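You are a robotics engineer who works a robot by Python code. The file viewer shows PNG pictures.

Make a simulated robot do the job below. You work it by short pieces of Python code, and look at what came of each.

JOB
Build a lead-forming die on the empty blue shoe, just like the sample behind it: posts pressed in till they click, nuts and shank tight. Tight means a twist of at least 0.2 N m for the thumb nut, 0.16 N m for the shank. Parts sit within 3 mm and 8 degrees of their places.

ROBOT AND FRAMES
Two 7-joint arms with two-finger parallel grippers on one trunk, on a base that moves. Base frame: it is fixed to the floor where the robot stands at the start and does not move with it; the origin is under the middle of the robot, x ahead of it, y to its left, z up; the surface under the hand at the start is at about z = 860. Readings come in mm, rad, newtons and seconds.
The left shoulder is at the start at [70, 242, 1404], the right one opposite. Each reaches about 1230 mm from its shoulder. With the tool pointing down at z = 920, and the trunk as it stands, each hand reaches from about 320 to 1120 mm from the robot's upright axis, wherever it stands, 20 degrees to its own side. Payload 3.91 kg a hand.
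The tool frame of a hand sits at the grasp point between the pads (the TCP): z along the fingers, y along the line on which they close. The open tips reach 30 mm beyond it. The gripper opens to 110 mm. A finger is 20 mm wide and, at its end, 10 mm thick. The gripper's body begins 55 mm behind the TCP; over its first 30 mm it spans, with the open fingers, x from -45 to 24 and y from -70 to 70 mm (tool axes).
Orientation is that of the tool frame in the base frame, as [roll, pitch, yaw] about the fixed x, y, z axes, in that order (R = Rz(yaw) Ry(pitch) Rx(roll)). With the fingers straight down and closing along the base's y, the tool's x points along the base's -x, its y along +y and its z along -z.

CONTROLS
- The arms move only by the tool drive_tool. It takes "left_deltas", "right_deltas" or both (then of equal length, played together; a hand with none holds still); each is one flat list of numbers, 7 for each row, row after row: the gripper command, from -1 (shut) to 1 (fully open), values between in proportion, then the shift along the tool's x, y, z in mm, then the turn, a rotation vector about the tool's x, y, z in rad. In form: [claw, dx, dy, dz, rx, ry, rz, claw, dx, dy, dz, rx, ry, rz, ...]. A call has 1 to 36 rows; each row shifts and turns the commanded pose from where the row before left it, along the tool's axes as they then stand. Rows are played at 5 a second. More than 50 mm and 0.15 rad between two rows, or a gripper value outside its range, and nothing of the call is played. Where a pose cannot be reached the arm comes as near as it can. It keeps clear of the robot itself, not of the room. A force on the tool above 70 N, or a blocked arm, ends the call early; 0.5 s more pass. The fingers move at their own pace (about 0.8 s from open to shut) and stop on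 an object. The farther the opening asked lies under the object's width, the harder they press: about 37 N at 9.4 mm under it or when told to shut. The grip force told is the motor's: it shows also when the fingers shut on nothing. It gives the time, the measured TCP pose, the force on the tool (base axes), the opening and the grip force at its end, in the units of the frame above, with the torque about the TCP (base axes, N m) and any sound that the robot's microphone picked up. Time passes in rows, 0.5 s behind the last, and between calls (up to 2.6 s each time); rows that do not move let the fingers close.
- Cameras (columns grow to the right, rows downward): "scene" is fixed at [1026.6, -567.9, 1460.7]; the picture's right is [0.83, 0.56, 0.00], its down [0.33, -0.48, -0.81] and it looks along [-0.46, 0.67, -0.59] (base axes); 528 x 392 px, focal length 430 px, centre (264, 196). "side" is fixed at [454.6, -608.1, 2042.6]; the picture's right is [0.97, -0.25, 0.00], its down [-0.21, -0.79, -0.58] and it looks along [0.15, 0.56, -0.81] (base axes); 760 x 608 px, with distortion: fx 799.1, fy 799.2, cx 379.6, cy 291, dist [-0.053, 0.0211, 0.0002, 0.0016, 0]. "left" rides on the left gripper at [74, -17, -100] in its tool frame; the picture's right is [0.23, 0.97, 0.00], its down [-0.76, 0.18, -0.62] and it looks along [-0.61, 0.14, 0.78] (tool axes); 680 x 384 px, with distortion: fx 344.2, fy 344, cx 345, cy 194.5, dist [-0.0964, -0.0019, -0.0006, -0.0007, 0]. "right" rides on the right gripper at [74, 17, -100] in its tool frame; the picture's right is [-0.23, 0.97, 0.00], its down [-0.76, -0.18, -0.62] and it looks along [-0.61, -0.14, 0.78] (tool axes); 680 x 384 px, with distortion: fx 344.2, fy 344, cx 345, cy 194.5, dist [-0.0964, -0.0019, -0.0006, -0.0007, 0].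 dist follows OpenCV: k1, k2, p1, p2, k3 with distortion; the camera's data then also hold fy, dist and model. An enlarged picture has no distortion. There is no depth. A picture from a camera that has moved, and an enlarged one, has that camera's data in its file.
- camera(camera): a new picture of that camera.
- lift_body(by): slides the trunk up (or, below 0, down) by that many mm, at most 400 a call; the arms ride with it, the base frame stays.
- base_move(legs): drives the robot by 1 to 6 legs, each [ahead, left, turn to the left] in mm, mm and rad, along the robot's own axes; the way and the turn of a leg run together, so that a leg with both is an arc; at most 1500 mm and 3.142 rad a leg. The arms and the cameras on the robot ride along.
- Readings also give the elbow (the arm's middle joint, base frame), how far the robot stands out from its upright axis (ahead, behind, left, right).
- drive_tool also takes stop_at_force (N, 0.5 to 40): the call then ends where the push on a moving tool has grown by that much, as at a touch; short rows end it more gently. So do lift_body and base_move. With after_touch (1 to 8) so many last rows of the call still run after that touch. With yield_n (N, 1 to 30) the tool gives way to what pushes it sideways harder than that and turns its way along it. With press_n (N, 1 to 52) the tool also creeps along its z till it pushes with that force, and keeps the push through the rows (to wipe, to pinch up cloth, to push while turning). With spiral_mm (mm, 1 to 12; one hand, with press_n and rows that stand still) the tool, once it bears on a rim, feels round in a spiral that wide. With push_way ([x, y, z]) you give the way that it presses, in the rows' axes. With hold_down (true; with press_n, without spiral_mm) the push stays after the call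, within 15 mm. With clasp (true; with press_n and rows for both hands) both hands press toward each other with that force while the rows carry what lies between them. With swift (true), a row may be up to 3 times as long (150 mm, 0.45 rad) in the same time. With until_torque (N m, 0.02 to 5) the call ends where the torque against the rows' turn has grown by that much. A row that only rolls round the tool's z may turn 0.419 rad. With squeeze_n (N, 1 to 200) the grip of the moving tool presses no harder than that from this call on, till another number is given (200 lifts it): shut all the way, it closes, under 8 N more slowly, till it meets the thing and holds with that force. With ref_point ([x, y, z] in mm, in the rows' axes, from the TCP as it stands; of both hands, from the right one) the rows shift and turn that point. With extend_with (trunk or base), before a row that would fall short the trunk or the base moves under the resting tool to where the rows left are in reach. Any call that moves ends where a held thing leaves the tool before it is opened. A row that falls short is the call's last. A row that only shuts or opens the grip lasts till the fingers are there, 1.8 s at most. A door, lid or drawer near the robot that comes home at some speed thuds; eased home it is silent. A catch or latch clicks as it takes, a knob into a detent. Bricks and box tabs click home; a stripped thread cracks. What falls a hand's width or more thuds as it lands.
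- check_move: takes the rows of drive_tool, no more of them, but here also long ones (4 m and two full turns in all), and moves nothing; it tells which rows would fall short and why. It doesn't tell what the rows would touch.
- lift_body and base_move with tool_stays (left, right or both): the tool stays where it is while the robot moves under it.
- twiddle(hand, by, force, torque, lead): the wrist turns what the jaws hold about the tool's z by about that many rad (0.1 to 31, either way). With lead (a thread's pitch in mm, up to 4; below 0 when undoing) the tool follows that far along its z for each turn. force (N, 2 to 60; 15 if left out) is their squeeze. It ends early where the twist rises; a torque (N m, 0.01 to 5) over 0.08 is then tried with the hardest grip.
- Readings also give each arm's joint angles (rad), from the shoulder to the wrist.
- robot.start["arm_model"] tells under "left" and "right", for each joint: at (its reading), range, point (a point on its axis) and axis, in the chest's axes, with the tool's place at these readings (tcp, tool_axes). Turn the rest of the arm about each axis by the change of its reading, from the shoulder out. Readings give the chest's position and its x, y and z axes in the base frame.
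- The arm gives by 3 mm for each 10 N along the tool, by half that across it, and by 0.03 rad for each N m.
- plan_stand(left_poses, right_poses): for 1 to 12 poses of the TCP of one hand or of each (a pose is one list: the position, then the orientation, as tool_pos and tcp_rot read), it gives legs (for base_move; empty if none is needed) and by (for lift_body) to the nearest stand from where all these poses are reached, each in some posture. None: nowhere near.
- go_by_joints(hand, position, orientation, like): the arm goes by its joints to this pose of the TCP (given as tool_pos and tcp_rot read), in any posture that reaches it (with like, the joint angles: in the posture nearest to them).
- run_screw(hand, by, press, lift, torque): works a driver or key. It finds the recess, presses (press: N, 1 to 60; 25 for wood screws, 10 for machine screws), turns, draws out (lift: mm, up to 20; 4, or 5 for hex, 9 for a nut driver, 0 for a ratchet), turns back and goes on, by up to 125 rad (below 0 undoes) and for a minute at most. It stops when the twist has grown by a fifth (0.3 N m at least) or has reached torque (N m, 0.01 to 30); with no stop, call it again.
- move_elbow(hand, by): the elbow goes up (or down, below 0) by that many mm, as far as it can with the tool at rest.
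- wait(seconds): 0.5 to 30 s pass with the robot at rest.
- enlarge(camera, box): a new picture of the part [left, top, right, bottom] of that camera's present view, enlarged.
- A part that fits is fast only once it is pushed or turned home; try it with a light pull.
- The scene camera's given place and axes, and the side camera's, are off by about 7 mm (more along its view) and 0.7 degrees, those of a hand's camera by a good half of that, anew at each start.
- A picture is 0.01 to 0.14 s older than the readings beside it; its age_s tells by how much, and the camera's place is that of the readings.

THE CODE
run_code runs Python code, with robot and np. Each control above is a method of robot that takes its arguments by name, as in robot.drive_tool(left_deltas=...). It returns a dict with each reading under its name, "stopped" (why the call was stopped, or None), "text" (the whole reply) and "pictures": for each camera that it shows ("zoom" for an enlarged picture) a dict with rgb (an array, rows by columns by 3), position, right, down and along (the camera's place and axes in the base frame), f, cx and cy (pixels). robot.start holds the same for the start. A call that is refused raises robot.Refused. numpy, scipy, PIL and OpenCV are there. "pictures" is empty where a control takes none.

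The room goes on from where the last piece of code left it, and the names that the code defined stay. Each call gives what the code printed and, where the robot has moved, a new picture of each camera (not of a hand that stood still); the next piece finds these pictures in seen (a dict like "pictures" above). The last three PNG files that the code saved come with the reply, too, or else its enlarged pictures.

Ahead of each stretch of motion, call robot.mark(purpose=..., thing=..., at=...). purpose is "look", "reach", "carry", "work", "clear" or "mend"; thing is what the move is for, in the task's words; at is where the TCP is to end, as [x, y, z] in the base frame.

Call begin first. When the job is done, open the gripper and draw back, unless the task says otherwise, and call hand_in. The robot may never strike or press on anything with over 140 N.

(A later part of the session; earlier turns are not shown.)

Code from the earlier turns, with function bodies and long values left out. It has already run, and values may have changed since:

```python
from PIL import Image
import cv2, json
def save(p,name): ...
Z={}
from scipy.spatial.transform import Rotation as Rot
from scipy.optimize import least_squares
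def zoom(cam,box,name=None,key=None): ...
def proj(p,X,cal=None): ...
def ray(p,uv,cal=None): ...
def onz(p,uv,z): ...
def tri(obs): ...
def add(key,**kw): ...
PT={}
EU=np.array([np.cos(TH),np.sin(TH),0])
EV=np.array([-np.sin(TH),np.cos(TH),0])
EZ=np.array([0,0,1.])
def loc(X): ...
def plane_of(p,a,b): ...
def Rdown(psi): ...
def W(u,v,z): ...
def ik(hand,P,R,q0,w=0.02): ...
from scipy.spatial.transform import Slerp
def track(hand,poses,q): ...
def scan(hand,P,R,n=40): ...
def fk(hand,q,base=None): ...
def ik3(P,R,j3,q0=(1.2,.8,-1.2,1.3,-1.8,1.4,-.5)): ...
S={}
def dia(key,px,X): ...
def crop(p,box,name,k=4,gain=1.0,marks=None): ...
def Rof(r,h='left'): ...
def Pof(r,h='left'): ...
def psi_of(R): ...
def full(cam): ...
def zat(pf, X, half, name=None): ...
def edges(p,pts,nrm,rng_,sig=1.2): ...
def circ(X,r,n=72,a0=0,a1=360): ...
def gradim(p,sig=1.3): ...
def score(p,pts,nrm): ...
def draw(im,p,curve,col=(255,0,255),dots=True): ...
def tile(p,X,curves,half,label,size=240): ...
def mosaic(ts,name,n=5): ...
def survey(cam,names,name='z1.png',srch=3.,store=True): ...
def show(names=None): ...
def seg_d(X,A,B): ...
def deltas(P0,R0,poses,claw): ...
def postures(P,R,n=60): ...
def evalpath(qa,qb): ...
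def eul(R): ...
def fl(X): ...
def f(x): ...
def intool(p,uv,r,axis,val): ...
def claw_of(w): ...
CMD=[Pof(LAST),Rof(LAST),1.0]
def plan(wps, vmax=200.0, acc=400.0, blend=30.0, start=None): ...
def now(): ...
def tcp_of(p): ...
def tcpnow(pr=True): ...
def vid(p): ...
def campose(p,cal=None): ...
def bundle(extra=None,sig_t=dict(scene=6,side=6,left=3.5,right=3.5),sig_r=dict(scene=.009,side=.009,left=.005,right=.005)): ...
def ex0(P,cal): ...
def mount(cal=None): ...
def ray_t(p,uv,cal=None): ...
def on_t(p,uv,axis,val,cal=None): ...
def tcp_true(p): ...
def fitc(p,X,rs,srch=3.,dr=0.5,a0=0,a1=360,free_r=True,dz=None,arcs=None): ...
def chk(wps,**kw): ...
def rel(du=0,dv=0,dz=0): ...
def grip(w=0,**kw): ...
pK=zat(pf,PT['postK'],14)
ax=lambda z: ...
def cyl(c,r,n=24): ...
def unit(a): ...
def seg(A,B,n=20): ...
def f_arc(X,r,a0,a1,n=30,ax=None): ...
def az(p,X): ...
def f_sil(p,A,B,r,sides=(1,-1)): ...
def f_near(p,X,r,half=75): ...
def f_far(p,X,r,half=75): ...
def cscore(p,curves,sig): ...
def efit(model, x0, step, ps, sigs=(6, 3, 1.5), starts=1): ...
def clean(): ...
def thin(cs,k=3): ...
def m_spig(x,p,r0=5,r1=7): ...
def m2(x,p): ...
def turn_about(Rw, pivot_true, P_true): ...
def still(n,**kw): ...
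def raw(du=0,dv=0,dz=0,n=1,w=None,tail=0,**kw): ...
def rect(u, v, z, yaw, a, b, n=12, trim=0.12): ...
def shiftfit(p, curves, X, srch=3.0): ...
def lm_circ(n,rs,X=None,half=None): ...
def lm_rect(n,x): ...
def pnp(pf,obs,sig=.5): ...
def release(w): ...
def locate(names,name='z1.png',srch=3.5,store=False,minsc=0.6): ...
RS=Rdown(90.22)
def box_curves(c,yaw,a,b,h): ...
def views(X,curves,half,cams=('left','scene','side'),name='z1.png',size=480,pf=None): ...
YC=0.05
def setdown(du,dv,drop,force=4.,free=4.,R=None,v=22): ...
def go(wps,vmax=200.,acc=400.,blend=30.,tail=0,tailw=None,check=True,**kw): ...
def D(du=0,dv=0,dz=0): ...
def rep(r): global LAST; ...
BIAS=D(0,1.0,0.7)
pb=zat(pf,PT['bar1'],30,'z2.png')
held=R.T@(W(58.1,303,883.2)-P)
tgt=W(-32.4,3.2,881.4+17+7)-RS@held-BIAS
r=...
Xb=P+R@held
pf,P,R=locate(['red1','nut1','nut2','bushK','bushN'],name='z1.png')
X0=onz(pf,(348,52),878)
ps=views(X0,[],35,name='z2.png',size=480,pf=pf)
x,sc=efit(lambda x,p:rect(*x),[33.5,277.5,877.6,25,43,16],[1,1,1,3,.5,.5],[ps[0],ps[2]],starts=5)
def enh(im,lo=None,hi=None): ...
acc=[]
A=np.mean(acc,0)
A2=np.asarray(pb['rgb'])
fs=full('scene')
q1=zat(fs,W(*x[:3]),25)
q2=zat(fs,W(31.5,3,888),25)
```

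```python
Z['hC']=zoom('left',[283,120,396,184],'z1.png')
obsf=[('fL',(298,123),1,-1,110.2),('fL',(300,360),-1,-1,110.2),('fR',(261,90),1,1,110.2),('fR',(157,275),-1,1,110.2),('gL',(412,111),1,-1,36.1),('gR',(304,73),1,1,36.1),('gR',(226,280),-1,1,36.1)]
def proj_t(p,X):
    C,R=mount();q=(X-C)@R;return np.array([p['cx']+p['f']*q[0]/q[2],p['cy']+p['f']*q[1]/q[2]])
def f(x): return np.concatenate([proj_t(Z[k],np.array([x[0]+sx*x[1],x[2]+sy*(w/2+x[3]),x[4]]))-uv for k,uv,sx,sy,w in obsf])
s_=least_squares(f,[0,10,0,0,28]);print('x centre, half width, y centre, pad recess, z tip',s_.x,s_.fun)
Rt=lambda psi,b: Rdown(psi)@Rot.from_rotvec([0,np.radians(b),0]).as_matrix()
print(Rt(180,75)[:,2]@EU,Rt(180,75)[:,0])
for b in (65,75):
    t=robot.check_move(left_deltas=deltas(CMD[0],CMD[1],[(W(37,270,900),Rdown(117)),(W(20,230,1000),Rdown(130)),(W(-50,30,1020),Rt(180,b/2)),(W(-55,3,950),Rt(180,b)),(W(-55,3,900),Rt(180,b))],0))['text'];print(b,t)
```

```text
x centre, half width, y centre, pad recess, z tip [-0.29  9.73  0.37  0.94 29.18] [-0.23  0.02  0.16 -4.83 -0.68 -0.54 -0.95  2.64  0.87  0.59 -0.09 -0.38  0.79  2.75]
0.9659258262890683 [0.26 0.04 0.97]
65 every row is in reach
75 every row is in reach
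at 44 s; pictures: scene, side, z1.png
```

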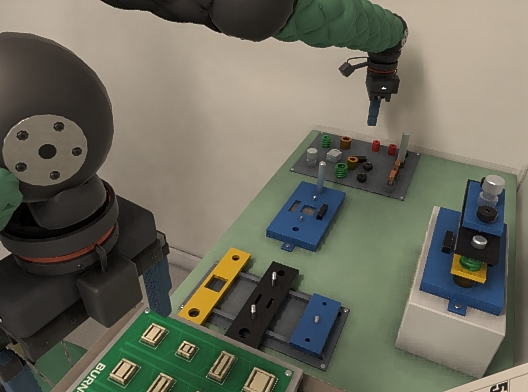

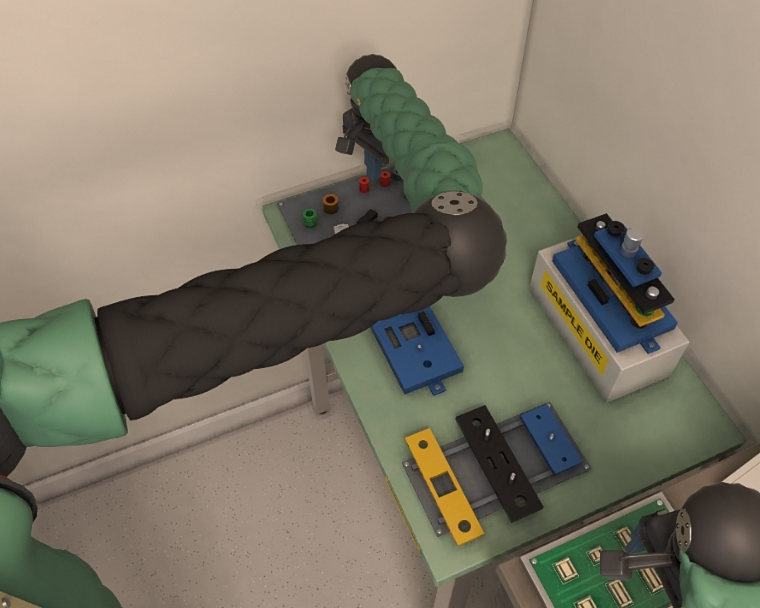

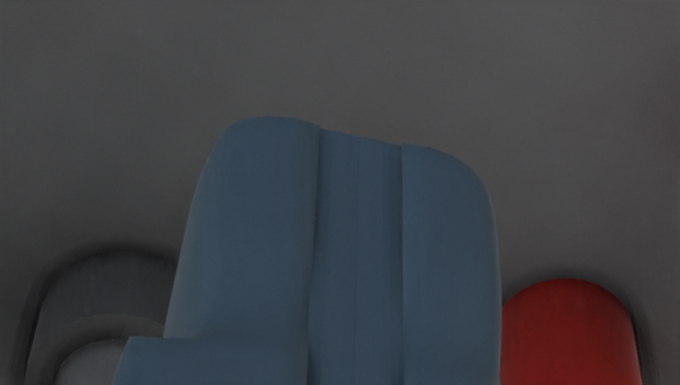

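```python
def pc_cyl(u,v,r,z0,z1):
    a=np.linspace(0,2*np.pi,max(12,int(r*3)),endpoint=False);o=[W(u,v,z)+r*(np.outer(np.cos(a),EU)+np.outer(np.sin(a),EV)) for z in np.linspace(z0,z1,max(2,int((z1-z0)/3)))]
    return np.vstack(o+[W(u,v,z1)+r*.5*(np.outer(np.cos(a),EU)+np.outer(np.sin(a),EV)),[W(u,v,z1)]])
def pc_box(u,v,yaw,a,b,z0,z1,st=3):
    c,s=np.cos(np.radians(yaw)),np.sin(np.radians(yaw));e1=c*EU+s*EV;e2=-s*EU+c*EV
    A=np.linspace(-a/2,a/2,max(2,int(a/st)+1));B=np.linspace(-b/2,b/2,max(2,int(b/st)+1));Zs=np.linspace(z0,z1,max(2,int((z1-z0)/st)+1))
    G=np.array(np.meshgrid(A,B,Zs,indexing='ij')).reshape(3,-1).T;k=(np.abs(G[:,0])>=a/2-1e-6)|(np.abs(G[:,1])>=b/2-1e-6)|(G[:,2]>=z1-1e-6);G=G[k]
    return W(u,v,0)+np.outer(G[:,0],e1)+np.outer(G[:,1],e2)+np.outer(G[:,2],EZ)
OB=dict(table=pc_box(137,0,0,556,796,850,861.3,8),tray=pc_box(34,275,0,292,238,862,866,5),shoe=pc_box(-.3,3.4,.2,110,200,862,881.4,4),
 wall=pc_box(100,424,0,700,10,860,1400,12),sampleBox=pc_box(309,-117,0,135,250,861,975,8),sample=pc_box(309,-117,0,112,202,975,1010,8),sampleTop=pc_box(309,-117,0,56,190,1010,1130,8),cab=pc_box(170,-560,0,510,265,860,1050,15),
 postN=pc_cyl(-.55,75.4,7,881,961.4),postK=pc_cyl(138.4,304.8,9,866,961.4),holderN=pc_cyl(138.3,362.7,12,866,880),holderK=pc_cyl(138.4,304.8,14,866,880),
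 pinN=pc_cyl(-.5,43.3,3,881,891.4),pinK=pc_cyl(-.25,-36.6,3,881,891.4),barB=pc_box(31.6,3.4,0,12,44,881,893.4),bar1=pc_box(33.65,276.9,27.35,44,17.3,866,878),anvil=pc_box(-25.4,256.9,-10.4,28,30,866,889.5),
 shank=pc_cyl(-69.6,205.1,13,866,909.3),pu1=pc_box(138.4,246.6,0,10,30,866,908),pu2=pc_box(138.5,188.6,0,10,30,866,908),ho1=pc_box(138.4,246.6,0,18,36,866,882),ho2=pc_box(138.5,188.6,0,18,36,866,882),
 yel=pc_box(-69.45,-271.8,.2,43,187,875,883.3),blk=pc_box(25.5,-271.4,.2,53,187,875,885.4),top=pc_box(120.5,-271.15,.2,49,110,875,885.4),studs=np.vstack([pc_cyl(25,-231,3,885,916),pc_cyl(25.6,-311,3,885,916),pc_cyl(120.5,-271,3,885,896)]),rack=pc_box(25.5,-272,0,272,132,862,866,5))
for n,r_ in dict(red1=10,red2=10,bushK=15,bushN=13,sprK=15,sprN=13,nut1=12.5,nut2=12.5).items(): l=loc(PT[n]);OB[n]=pc_cyl(l[0],l[1],r_,866,l[2])
HELD=[None]
def hand_boxes(w):
    B=[('body',(-45,-70,-85),(24,70,-55)),('upper',(-47,-45,-170),(40,45,-85)),('wrist',(-46,-46,-238),(46,46,-170)),('cam',(64,-42,-135),(112,4,-86))]
    for s in (1,-1):
        for nm,x,y0,y1,z0,z1 in [('tip',10,0,10,2,30),('finger',10,0,15,-44,2),('base',13,-2,20,-55,-44)]:
            ys=sorted([s*(w/2+y0),s*(w/2+y1)]);B.append((nm,(-x,ys[0],z0),(x,ys[1],z1)))
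    if HELD[0] is not None: B+=[('held',)+tuple(HELD[0][:2])]
    return B
def clearance(wps,skip=(),top=5,**kw):
    poses,cl=plan(wps,**{k:v for k,v in kw.items() if k in('vmax','acc','blend')});res={};prev=(CMD[0],CMD[1],CMD[2])
    for (P,R),c in zip(poses,cl):
        n=max(1,int(max(np.linalg.norm(P-prev[0])/4,Rot.from_matrix(R@prev[1].T).magnitude()/.04)));sl=Slerp([0,1],Rot.from_matrix([prev[1],R]))
        for t in np.linspace(0,1,n+1)[1:]:
            Pi=prev[0]+(P-prev[0])*t+BIAS;Ri=sl(t).as_matrix();w=(prev[2]+(c-prev[2])*t+1)*55
            if HELD[0] is not None: w=HELD[0][2]
            B=hand_boxes(w)
            for nm,pts in OB.items():
                if nm in skip: continue
                q=(pts-Pi)@Ri;q=q[(np.abs(q[:,0]-20)<140)&(np.abs(q[:,1])<130)&(q[:,2]<150)&(q[:,2]>-280)]
                if not len(q): continue
                for bn,lo,hi in B:
                    d=np.linalg.norm(np.maximum(0,np.maximum(np.array(lo)-q,q-np.array(hi))),axis=1).min()
                    if d<res.get((nm,bn),(99,))[0]: res[(nm,bn)]=(round(float(d),1),loc(Pi).round().tolist())
        prev=(P,R,c)
    o=sorted(res.items(),key=lambda kv:kv[1][0])[:top];print('clear:',o);return o
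Ra=Rdown(-10.4);G=W(-25.4,256.9,902.3)-BIAS
wps=[dict(P=G+D(0,0,52),R=Ra,w=42,b=30),dict(P=G,v=70)]
o=clearance(wps,skip=('anvil',));assert o[0][1][0]>3
robot.mark(purpose='reach',thing='anvil (die block)',at=fl(G))
r=go(wps,vmax=170,tail=1)
pf,P,R=locate(['bushK','bushN','nut1','red1','sprK','nut2'],name=None)
pa=zat(pf,PT['anvil'],28,'z2.png');print(R.T@(W(-25.4,256.9,887.3)-P))
```

```text
clear: [(('tray', 'tip'), (6.3, [-25.0, 257.0, 902.0])), (('table', 'tip'), (11.0, [-25.0, 257.0, 902.0])), (('shank', 'finger'), (20.3, [-25.0, 257.0, 909.0])), (('bar1', 'tip'), (21.8, [-25.0, 257.0, 902.0])), (('shank', 'tip'), (23.9, [-25.0, 257.0, 923.0]))]
t 46.6 | tcp [-27.51 255.94 901.5 ] psi -10.48 | F [-0.    0.71  0.9 ] M [0.0, 0.02, 0.0] w 41.4 g 0.1
   q [1.403, 0.089, 1.984, 1.567, -1.381, -1.176, -1.78] elbow [ -67. -204. 1298.]
   rows 12 miss [-2.11  0.04 -0.1 ]
nut1 out; red1 out; nut2 out;   bushK res [-0.02  0.  ];  bushN res [ 0.03 -0.06];  sprK res [-0.01  0.04];
true tcp [-26.52 255.35 903.73] psi -10.64 lean [-0.02  0.14] off cmd [-1.12 -0.55  2.13]
[-0.83  1.69 16.43]
at 47 s; pictures: scene, left, side, z2.png
```

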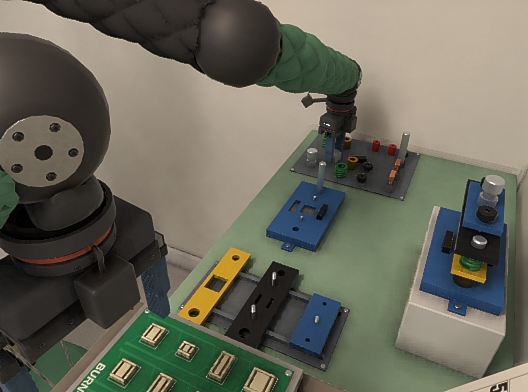

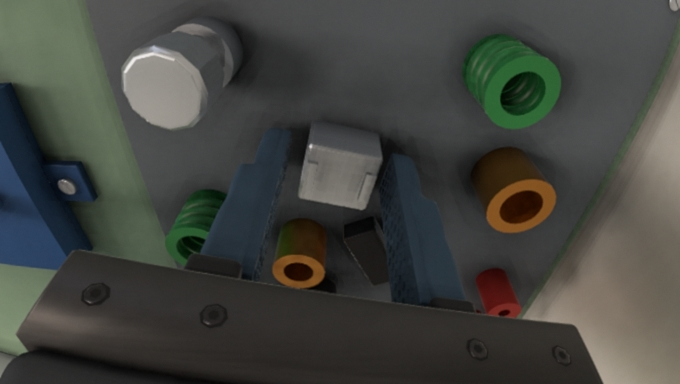

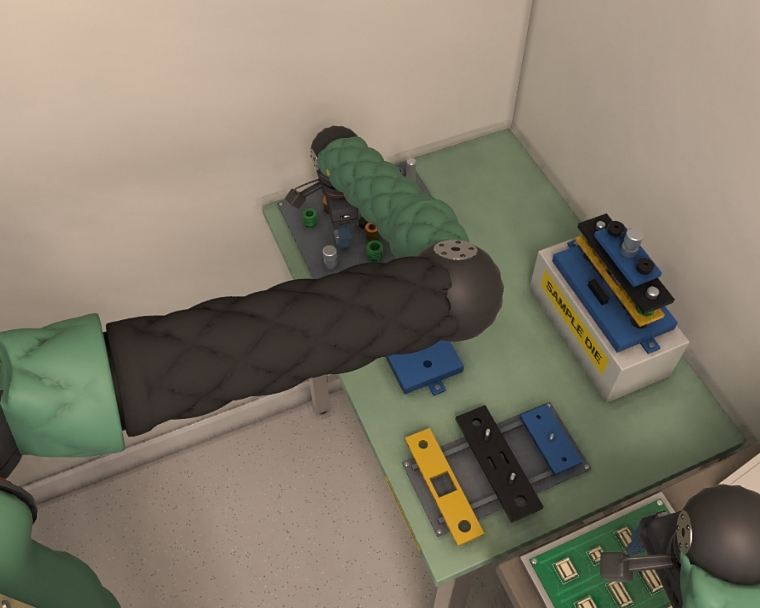

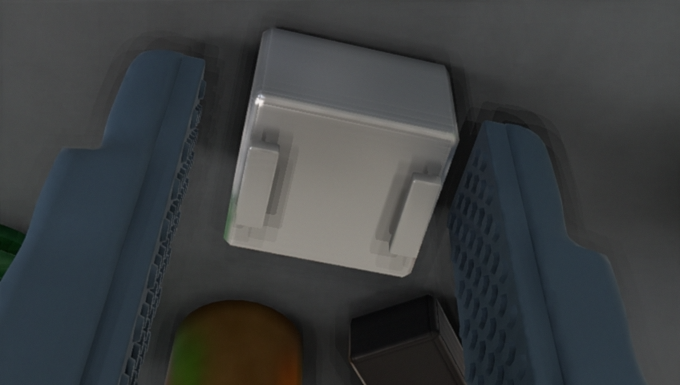

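```python
def sync(P): CMD[0]=np.array(P,float)
BIAS=np.zeros(3);sync(P)
def m_anv(x,p,zt=887.3):
    o=rect(x[0],x[1],zt-.5,x[2],27.4,29.4,20,.15);b=rect(x[0],x[1],zt-20.5,x[2],28,30,20,.15)
    return [o[1],o[2],o[3],b[3],b[0]]
x,sc=efit(m_anv,[-25.4,256.9,-10.4],[.4,.4,.6],[pa],sigs=(4,2),starts=3);print(x,sc)
t1=tile(pa,PT['anvil']-8*EZ,m_anv(x,pa),26,'',600)
Ra=Rdown(x[2])
r=go([dict(P=W(x[0],x[1]-.3,902.0),R=Ra@Rdown(psi_of(R)).T@CMD[1],w=36)],vmax=25)
r=grip(0,squeeze_n=20)
pf,P,R=locate(['bushK','bushN','sprN','red1'],name=None);sync(P)
pa=zat(pf,PT['anvil'],28);x,sc=efit(m_anv,x,[.4,.4,.6],[pa],sigs=(4,2),starts=3);print(x,sc)
held=R.T@(W(x[0],x[1],887.3)-P);print('in tool',held,'yaw in hand',x[2]-psi_of(R))
mosaic([t1,tile(pa,PT['anvil']-8*EZ,m_anv(x,pa),26,'',600)],'z1.png')
```

```text
[-25.41 256.52 -10.7 ] 1.5313103162789374
t 47.3 | tcp [-26.11 256.55 901.1 ] psi -10.48 | F [-0.28 -0.57 -0.3 ] M [-0.02, 0.03, 0.03] w 35.9 g 0.0
   q [1.401, 0.091, 1.983, 1.56, -1.382, -1.176, -1.777] elbow [ -65. -202. 1296.]
   rows 1 miss [-0.7   0.33 -0.9 ]
t 48.3 | tcp [-26.41 256.59 901.1 ] psi -10.48 | F [-1.77 -0.35  0.8 ] M [-0.03, 0.02, 0.0] w 29.8 g 18.1
   q [1.401, 0.091, 1.984, 1.562, -1.377, -1.175, -1.778] elbow [ -65. -202. 1296.]
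red1 out;   bushK res [0. 0.];  bushN res [0.02 0.  ];  sprN res [-0.02 -0.02];
true tcp [-25.36 256.46 902.48] psi -10.68 lean [0.16 0.16] off cmd [0.06 0.24 0.48]
[-25.79 257.01 -10.66] 1.4340534100287305
in tool [ 0.56  0.42 15.18] yaw in hand 0.019123661951176985
at 48 s; pictures: scene, left, side, z1.png
```

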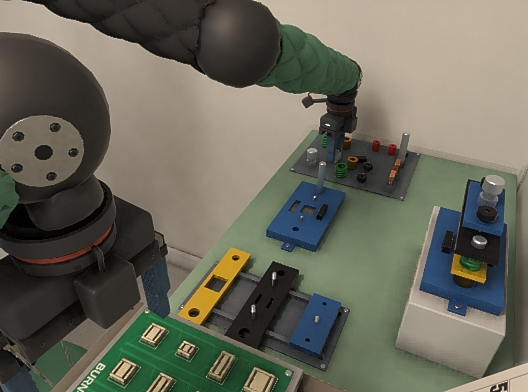

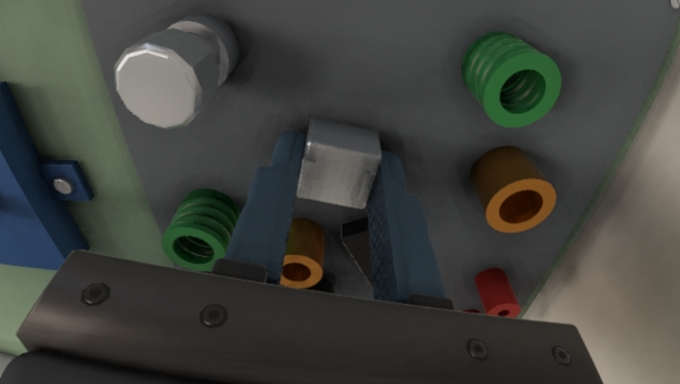

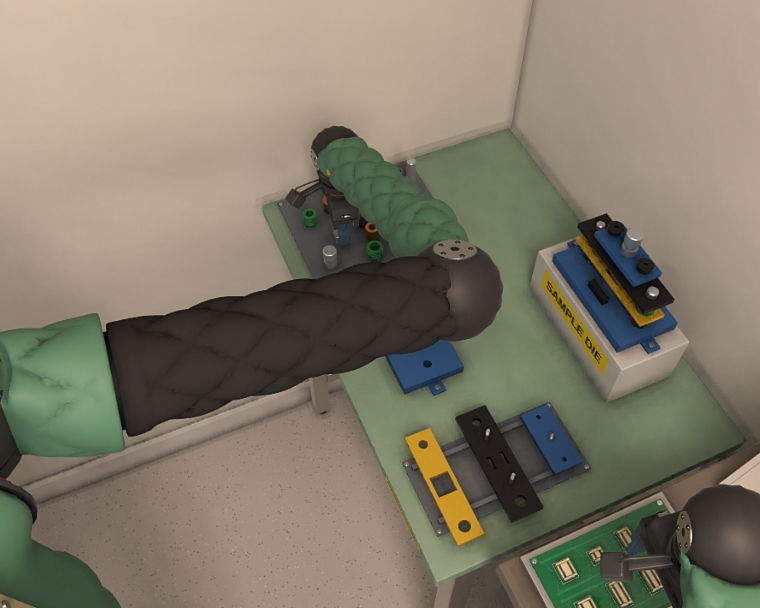

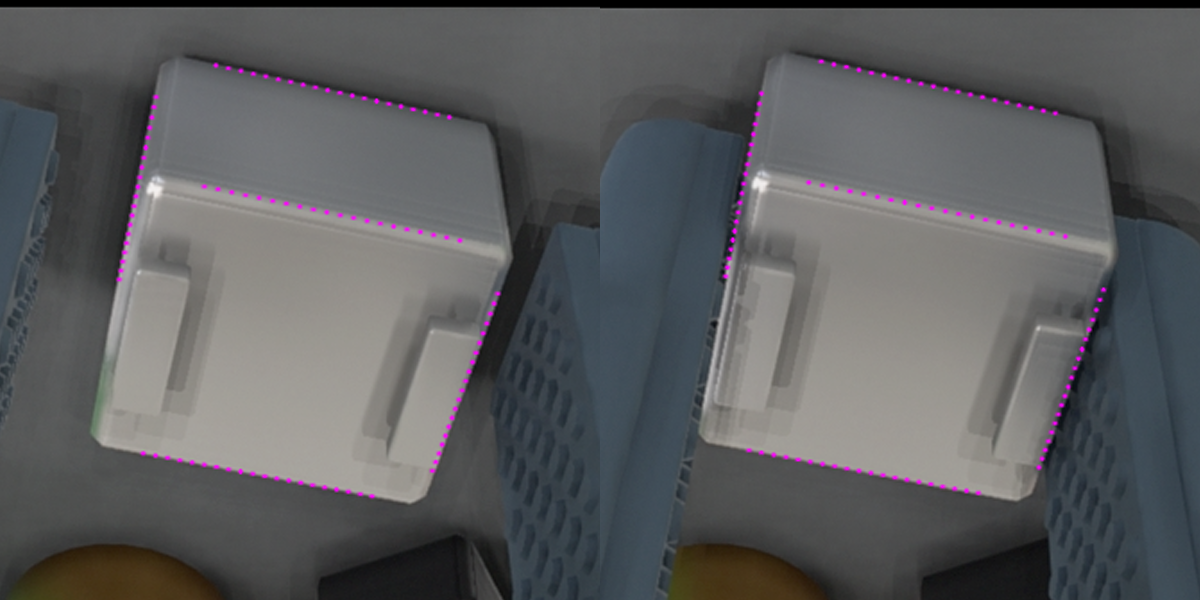

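```python
def hold_box(c,sx,sy,h,w): HELD[0]=((c[0]-sx/2,c[1]-sy/2,c[2]),(c[0]+sx/2,c[1]+sy/2,c[2]+h),w)
hold_box(held,28,30,21.3,30);OB.pop('anvil')
def Rcmd(psi): return Rdown(psi)
R0_=Rdown(0.3)
tgt=W(-0.41,3.26,881.4+21.3+6)-R0_@held
wps=[dict(P=rel(-2,-4,48),v=100,b=25),dict(P=W(-42,42,950),R=R0_,b=30),dict(P=tgt+D(0,0,18),b=12,v=100),dict(P=tgt,v=60)]
o=clearance(wps,vmax=170,acc=300,skip=('tray','table'));assert o[0][1][0]>3
robot.mark(purpose='carry',thing='anvil (die block)',at=fl(tgt-11*EZ))
r=go(wps,vmax=170,acc=300,tail=2)
lm_rect('barB',[31.5,3.6,892.6,0.2,11,43])
pf,P,R=locate(['slotA','pinK','holeK','pinN'],name='z2.png');print(loc(P+R@held))
pa=zat(pf,P+R@held,28);Xa=loc(P+R@held)
x,sc=efit(lambda x,p:m_anv(x,p,Xa[2]),[Xa[0],Xa[1],0.2],[.4,.4,.6],[pa],sigs=(4,2),starts=3);print(x,sc,'pocket',S['pocket'])
ps=views(W(-.4,3,892),m_anv(x,pa,Xa[2])+rect(*S['pocket'],10,0),28,cams=('left','scene'),size=600,pf=pf)
```

```text
clear: [(('shoe', 'held'), (6.0, [0.0, 3.0, 924.0])), (('shank', 'held'), (11.2, [-30.0, 216.0, 950.0])), (('pinK', 'tip'), (11.7, [0.0, 3.0, 924.0])), (('barB', 'held'), (11.9, [0.0, 3.0, 930.0])), (('shoe', 'tip'), (12.5, [0.0, 3.0, 924.0]))]
t 52.6 | tcp [  0.14   3.82 919.7 ] psi -0.10 | F [ 0.03  0.91 -1.8 ] M [-0.01, -0.01, 0.02] w 29.8 g 17.7
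   q [1.503, -0.333, 2.063, 1.847, -1.333, -1.091, -1.457] elbow [-101. -429. 1354.]
   rows 17 miss [-0.01  0.98 -4.18]
  slotA res [-0.08  0.14];  pinK res [-0.03 -0.04];  holeK res [0.02 0.01];  pinN res [ 0.02 -0.  ];
true tcp [ -0.19   3.33 921.45] psi -0.17 lean [0.16 0.29] off cmd [-0.34  0.49 -2.43]
[ -0.71   3.83 906.28]
[-0.7   3.84 -0.07] 1.6550436456629192 pocket [ -0.41   3.26 881.4    0.26  29.16  31.23]
at 53 s; pictures: scene, left, side, z2.png, z1.png
```

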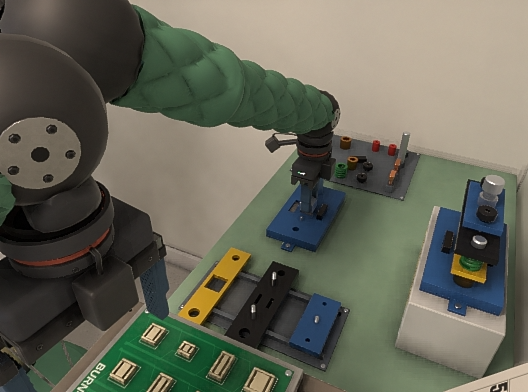

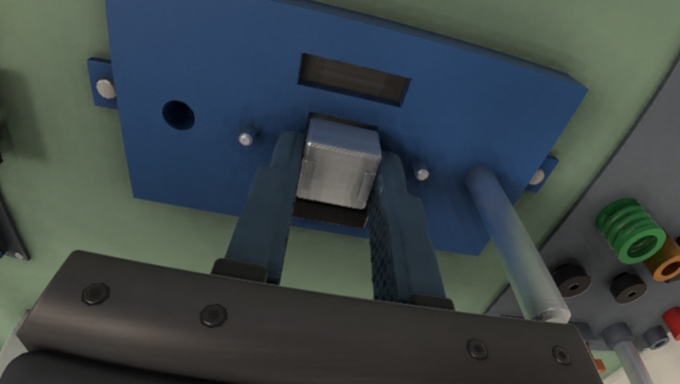

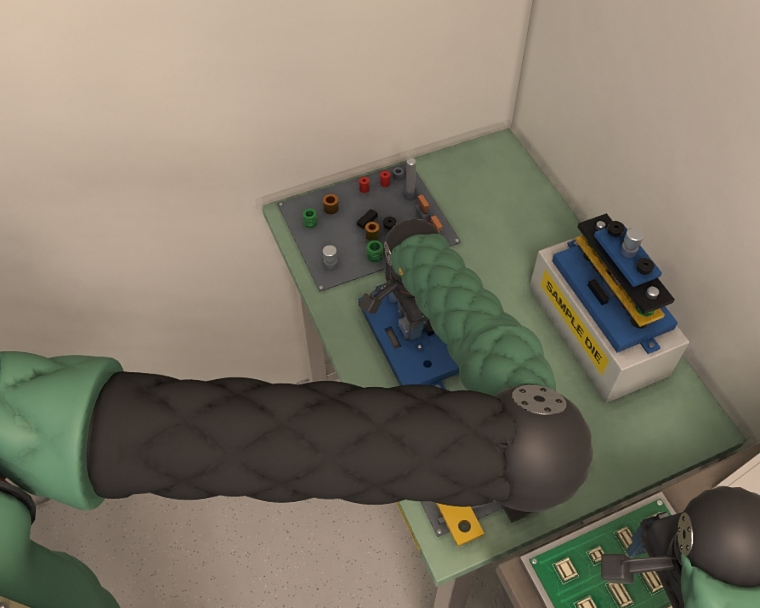

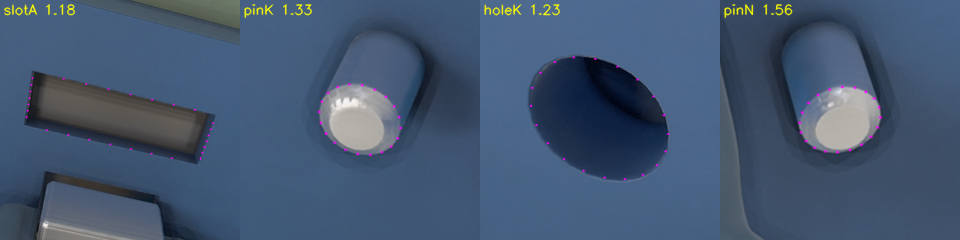

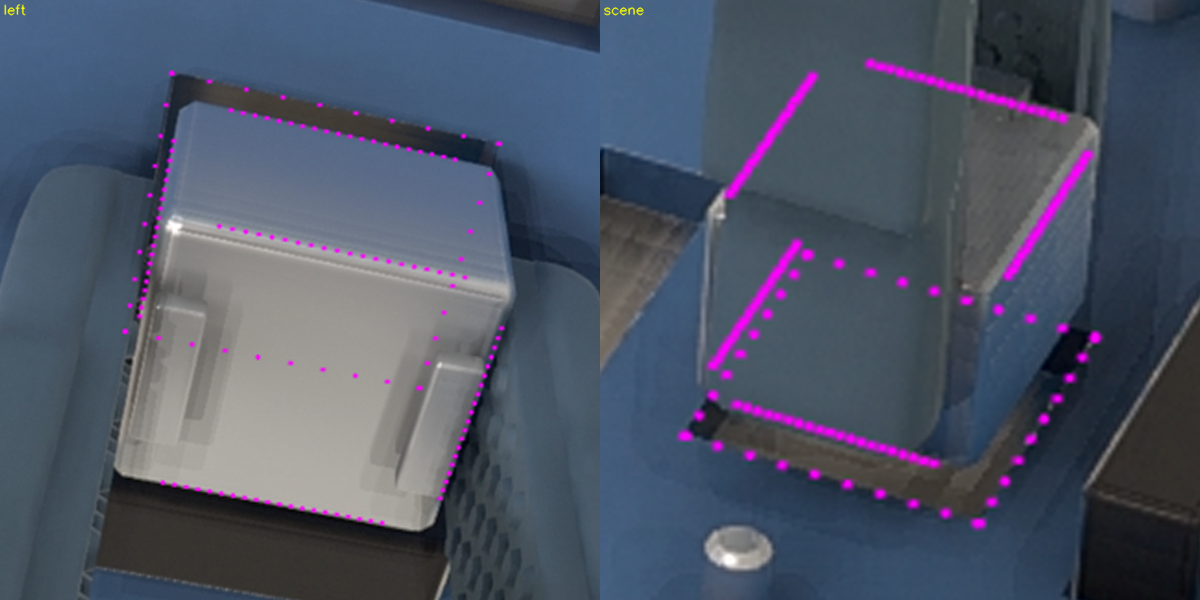

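```python
sync(P)
def yawR(d): return Rot.from_rotvec(np.radians(d)*EZ).as_matrix()@CMD[1]
r=setdown(0.35,-0.45,11.5,free=2,R=yawR(0.3),v=18)
pf,P,R=locate(['slotA','pinK','holeK','pinN'],name=None);print('anvil top',loc(P+R@held))
ps=views(W(-.4,3,888),rect(*S['pocket'],10,0),28,cams=('left','scene'),size=500,pf=pf)
```

```text
t 54.1 | tcp [  0.14   2.41 911.2 ] psi 0.41 | F [ 0.68  0.51 -1.8 ] M [0.0, -0.04, -0.01] w 29.8 g 18.4
   q [1.491, -0.332, 2.068, 1.836, -1.325, -1.086, -1.447] elbow [-102. -429. 1348.]
   >> ["stopped in row 4 (left hand): the force on the tool changed by as much as was asked; the commanded pose now lies on the row's line, as far along as the tool got"]
   rows 4 miss [-0.02 -0.47 -0.  ]
  slotA res [-0.07  0.15];  pinK res [-0.03 -0.06];  holeK res [0.03 0.02];  pinN res [0.02 0.  ];
true tcp [ -0.07   2.34 912.19] psi 0.32 lean [0.09 0.37] off cmd [-0.24 -0.55  0.99]
anvil top [ -0.61   2.85 897.02]
at 54 s; pictures: scene, left, side, z1.png
```

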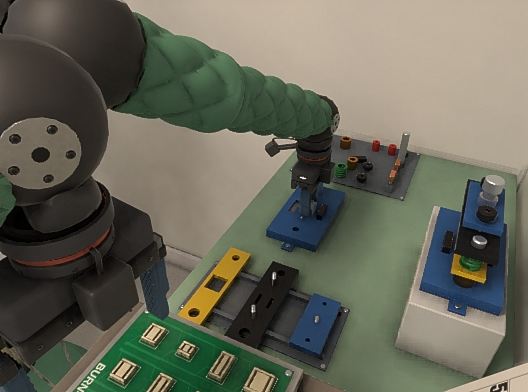

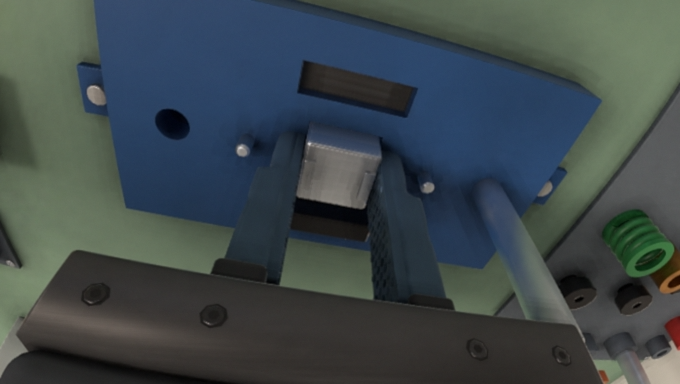

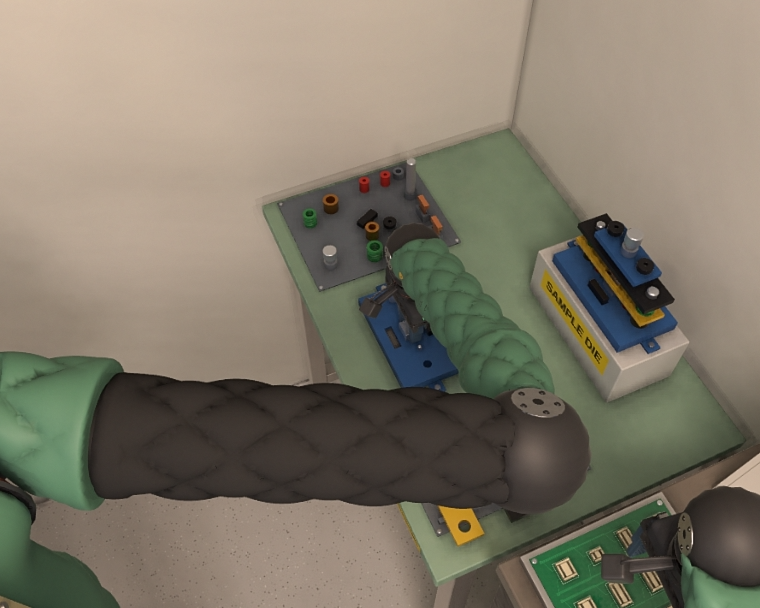

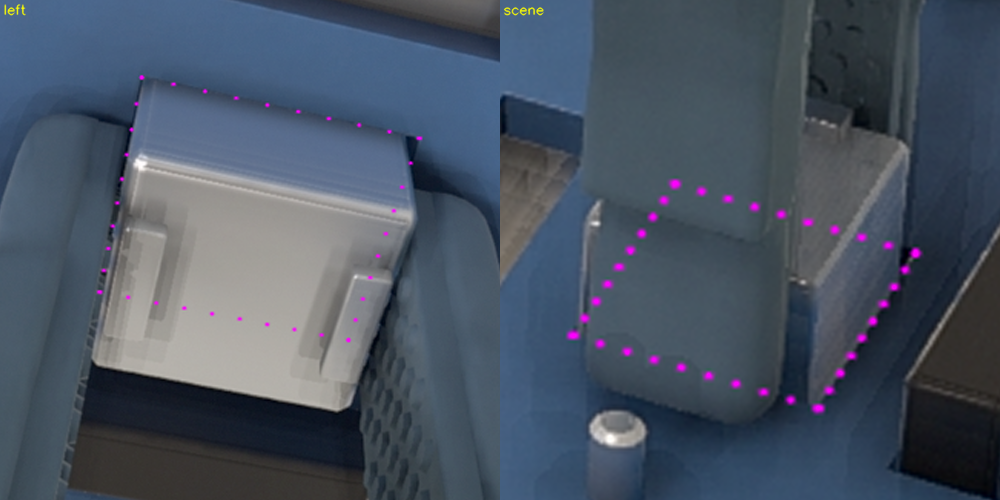

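```python
sync(P);HELD[0]=None;OB['anvil']=pc_box(-.4,3.2,0,28,30,881,899.2)
ts=[];pp=[zat(full(c),PT['postNt']-10*EZ,25) for c in('scene','side')]
def m_post(x,p,r=7): 
    T=W(x[0],x[1],x[2]);return f_sil(p,T-1*EZ,T-22*EZ,r)+[f_far(p,T+2*EZ,r-2,50),f_near(p,T,r,60)]
x,sc=efit(m_post,[-.55,75.4,959.4],[.4,.4,.5],pp[:1],sigs=(3,1.5));print(x,sc)
mosaic([tile(p,PT['postNt']-10*EZ,thin(m_post(x,p)),22,'',400) for p in pp],'z2.png')
def best_psi(n,w,ztcp,rng_,skip=()):
    out=[];c=loc(PT[n]) if isinstance(n,str) else n;Pi=W(c[0],c[1],ztcp)
    for psi in rng_:
        Ri=Rdown(psi);m=(99,)
        for nm,pts in OB.items():
            if nm in(n,'tray','table')+tuple(skip): continue
            q=(pts-Pi)@Ri;q=q[np.linalg.norm(q,axis=1)<260]
            if not len(q): continue
            for bn,lo,hi in hand_boxes(w):
                lo=np.array(lo,float);hi=np.array(hi,float)
                d=np.linalg.norm(np.maximum(0,np.maximum(lo-q,q-hi)),axis=1).min()
                if d<m[0]: m=(round(float(d),1),nm,bn)
        out.append((psi,m))
    print(out)
best_psi('bushN',33,906,range(40,100,5))
```

```text
[  41.43  -90.41 1065.74] 0.7521426153126001
[(40, (0.0, 'bar1', 'tip')), (45, (0.0, 'bar1', 'tip')), (50, (0.0, 'bar1', 'tip')), (55, (0.5, 'bar1', 'tip')), (60, (2.2, 'bar1', 'tip')), (65, (2.9, 'nut1', 'tip')), (70, (1.3, 'nut1', 'tip')), (75, (0.4, 'nut1', 'tip')), (80, (0.1, 'nut1', 'tip')), (85, (0.3, 'nut1', 'tip')), (90, (1.0, 'nut1', 'tip')), (95, (1.4, 'nut1', 'tip'))]
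at 54 s; pictures: z2.png
```

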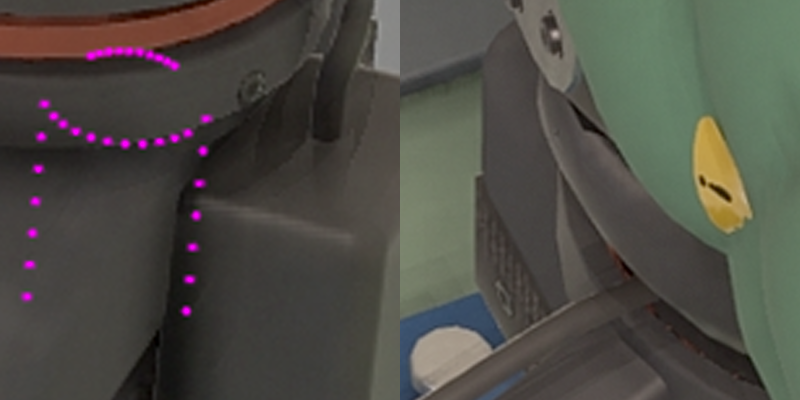

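```python
robot.mark(purpose='clear',thing='anvil (die block)',at=fl(rel(0,0,60)))
r=release(37)
G=W(*loc(PT['bushN'])[:2],906);Rg=Rdown(62.5)
wps=[dict(P=rel(3,0,96),b=40,v=170),dict(P=G+D(0,-6,92),R=Rg,w=33,b=45),dict(P=G+D(0,0,24),v=110)]
o=clearance(wps,vmax=220,skip=('anvil','shoe'));assert o[0][1][0]>3
robot.mark(purpose='reach',thing='small bronze bushing',at=fl(G))
r=go(wps,vmax=220,tail=1)
pf,P,R=locate(['bushN','sprK','nut1','nut2','bushK','red1'],name='z1.png');sync(P)
pp=[zat(full(c),PT['postNt']-10*EZ,25) for c in('scene','side')]
def m_post(x,p,r=7,z=959.4): 
    T=W(x[0],x[1],z);return f_sil(p,T-1*EZ,T-22*EZ,r)+[f_far(p,T+2*EZ,r-2,50),f_near(p,T,r,60)]
x,sc=efit(m_post,[-.55,75.4],[.4,.4],pp,sigs=(3,1.5));print(x,sc)
mosaic([tile(p,PT['postNt']-10*EZ,thin(m_post([-.55,75.4],p)),22,'',400) for p in pp],'z2.png')
```

```text
t 55.4 | tcp [  0.04   2.42 911.1 ] psi 0.30 | F [ 0.33 -1.26  0.  ] M [0.01, 0.0, 0.01] w 36.9 g 0.1
   q [1.491, -0.33, 2.068, 1.836, -1.323, -1.087, -1.449] elbow [-105. -425. 1344.]
clear: [(('pinK', 'tip'), (7.4, [0.0, 2.0, 917.0])), (('bushN', 'tip'), (8.8, [29.0, 239.0, 930.0])), (('pinN', 'tip'), (9.5, [0.0, 2.0, 922.0])), (('postN', 'body'), (10.6, [0.0, 2.0, 917.0])), (('postN', 'tip'), (13.9, [13.0, 95.0, 1004.0]))]
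t 59.7 | tcp [ 29.31 239.97 929.4 ] psi 62.35 | F [-0.21 -0.78  0.  ] M [0.02, -0.01, 0.01] w 33.1 g 0.1
   q [1.466, 0.08, 1.993, 1.497, -1.478, -1.152, -0.396] elbow [ -61. -208. 1338.]
   rows 18 miss [ 0.45  1.22 -0.6 ]
nut1 weak; red1 out;   bushN res [-0.    0.02];  sprK res [ 0.01 -0.04];  nut2 res [-0.03  0.01];  bushK res [0.01 0.01];
true tcp [ 29.79 239.77 931.42] psi 62.33 lean [ 0.17 -0.08] off cmd [0.93 1.02 1.42]
[-2.07 79.32] 0.7326415503805384
at 60 s; pictures: scene, left, side, z1.png, z2.png
```

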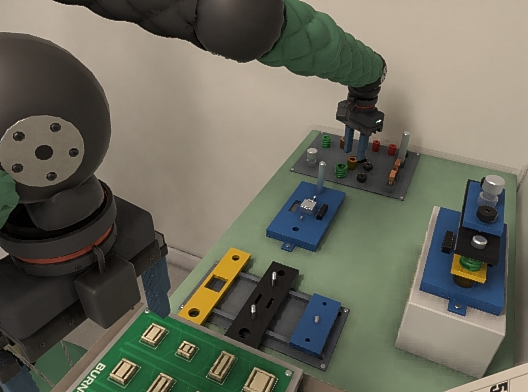

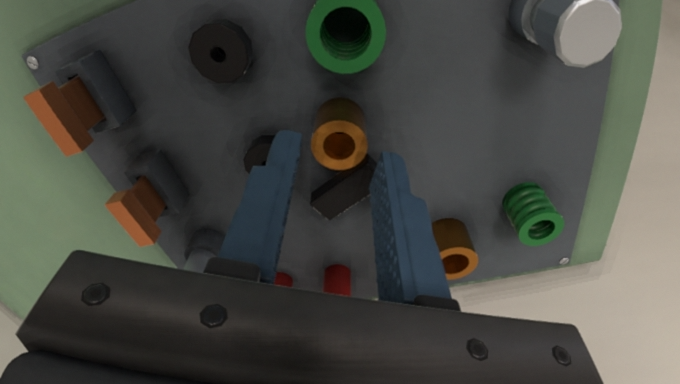

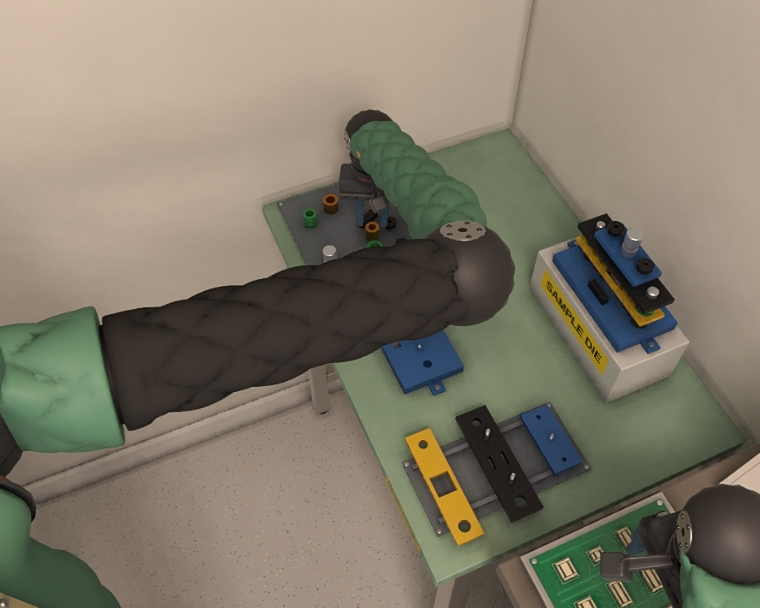

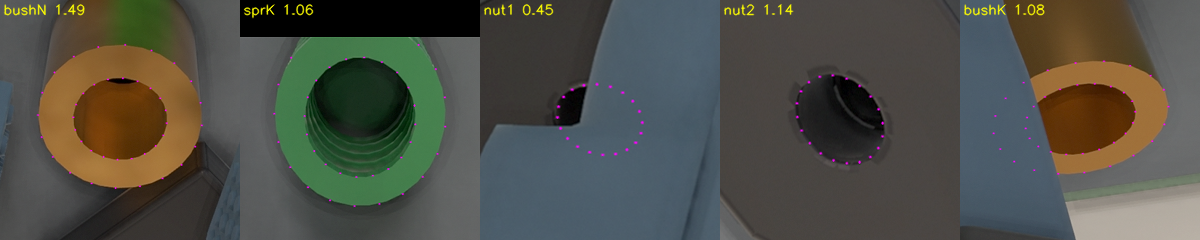

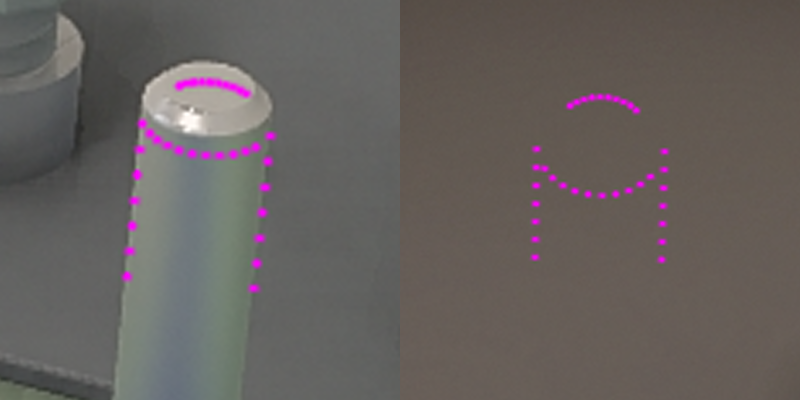

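```python
x,sc=efit(lambda x,p:m_post([x[0],75.4],p,7,x[1]),[-.55,962],[.4,1],pp[:1],sigs=(3,1.5));print('postN installed (v fixed): u, chamfer base z',x,sc)
fs=full('scene');fd=full('side')
pk=[zat(fs,PT['postKt']-10*EZ,25),pK]
x,sc=efit(lambda x,p:m_post(x,p,9,x[2]) if p['cam']!='left' else [f_arc(W(*x),9,0,354,60)],[138.35,304.8,959.4],[.4,.4,1],pk,sigs=(3,1.5));print('postK tray',x,sc)
t1=[tile(p,W(*x),thin(m_post(x,p,9,x[2])),16,'',400) for p in pk]
# sample: thick post top, and the shoe's top edges
Xs=tri([('a',(524,515)),('sc_samp',(339,138))]);print(loc(Xs))
pq=[zat(fs,Xs,25),zat(fd,Xs,25)]
def m_top(x,p,r=9): T=W(*x);return [f_far(p,T+2*EZ,r-2,60),f_near(p,T,r,70),f_near(p,T+2*EZ,r-2,60)]+f_sil(p,T-.5*EZ,T-4*EZ,r)
xs,sc=efit(m_top,loc(Xs)-[0,0,2],[.6,.6,1],pq,starts=3);print('sample postK',xs,sc)
t1+=[tile(p,W(*xs),thin(m_top(xs,p)),16,'',400) for p in pq]
pr=[zat(fs,W(xs[0],xs[1]+10,990),75),zat(fd,W(xs[0],xs[1]+20,990),75)]
def m_sh(x,p):
    u,v,z=x;return [seg(W(u-55,v,z),W(u+50,v,z),40)+0,seg(W(u-55,v+2,z),W(u-55,v+90,z),40),seg(W(u+55,v+2,z),W(u+55,v+20,z),12)]
xh,sc=efit(m_sh,[xs[0],xs[1]-28,xs[2]-79],[1,1,1.5],pr,starts=5);print('sample shoe end',xh,sc,'post chamfer base above shoe',xs[2]-xh[2],'v gap',xs[1]-xh[1])
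mosaic(t1,'z1.png',4);mosaic([tile(p,W(xh[0],xh[1]+20,xh[2]),m_sh(xh,p),75,'',700) for p in pr],'z2.png');clean()
```

```text
postN installed (v fixed): u, chamfer base z [ -0.86 961.89] 1.320053301645219
postK tray [138.47 304.36 960.77] 1.0562029437932101
[ 309.93 -187.37 1071.5 ]
sample postK [ 309.84 -187.62 1072.02] 1.70026731239902
sample shoe end [ 308.98 -224.62  993.07] 0.832201863807329 post chamfer base above shoe 78.95865830968569 v gap 36.990803337632286
at 60 s; pictures: z1.png, z2.png
```

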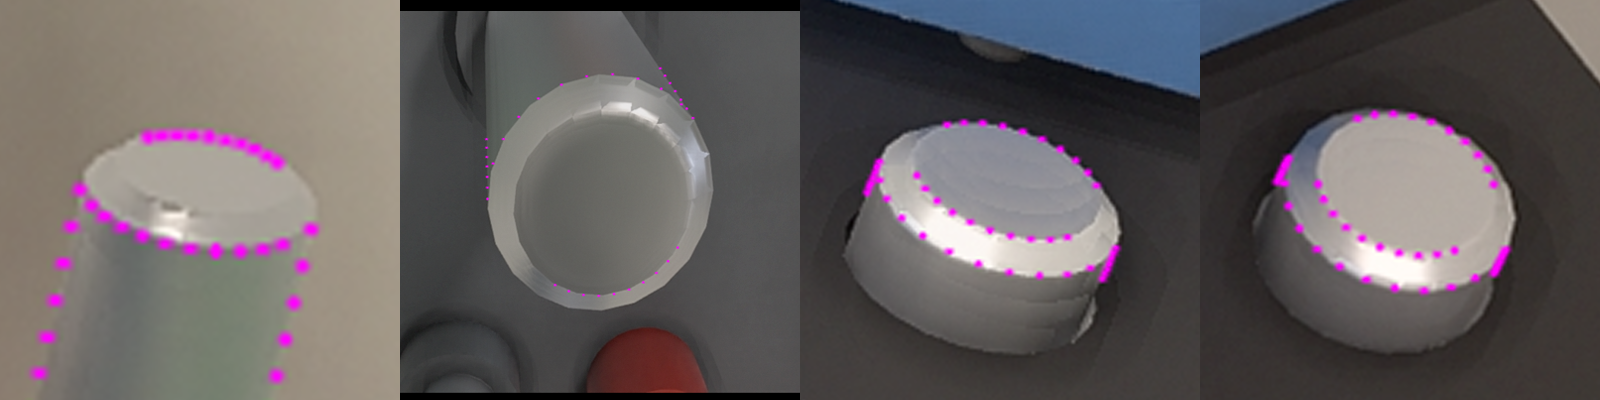

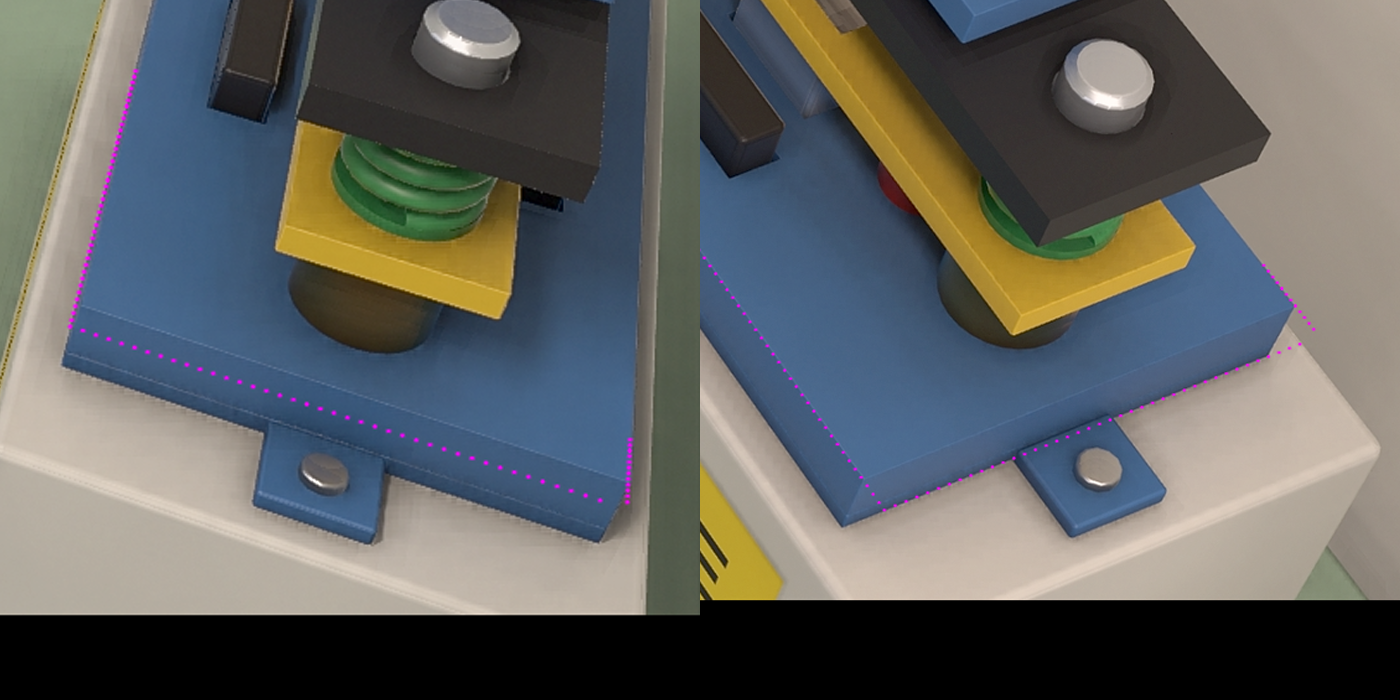

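```python
def m_end(u,v,z,hw,L=60): return [seg(W(u-hw+2,v,z),W(u+hw-2,v,z),40),seg(W(u-hw,v+2,z),W(u-hw,v+L,z),30),seg(W(u+hw,v+2,z),W(u+hw,v+12,z),10)]
def rot_s(cs,c=W(xs[0],xs[1],0),a=0.22): 
    M=Rot.from_rotvec(np.radians(a)*EZ).as_matrix();return [(k-c)@M.T+c for k in cs]
ms=lambda x,p:rot_s(m_end(xs[0]+x[1],xs[1]-28,x[0],55))
xh,sc=efit(ms,[992,0],[.8,.5],pr,sigs=(2.5,1.5),starts=3);print('shoe z',xh,sc,'chamfer base above shoe',xs[2]-xh[0])
mb=lambda x,p:rot_s(m_end(xs[0],xs[1]-x[2],x[0],x[1],40))
xb,sc=efit(mb,[1064.5,26.5,22],[.8,.5,.5],pr,sigs=(2.5,1.5),starts=3);print('black',xb,xb[0]-xh[0],sc)
my=lambda x,p:rot_s(m_end(xs[0],xs[1]-x[2],x[0],x[1],25))
xy,sc=efit(my,[1026.5,22,22],[.8,.5,.5],pr,sigs=(2.5,1.5),starts=3);print('yellow',xy,xy[0]-xh[0],sc)
mosaic([tile(p,W(xs[0],xs[1]-10,1015),ms(xh,p)+mb(xb,p)+my(xy,p),70,'',700) for p in pr],'z2.png');clean()
```

```text
shoe z [991.22   0.04] 0.7359357905229312 chamfer base above shoe 80.80517689813166
black [1064.07   26.97   22.13] 72.85316031869104 0.8601717679495082
yellow [1026.26   21.73   21.87] 35.04584560869864 1.0014651986441168
at 60 s; pictures: z2.png
```

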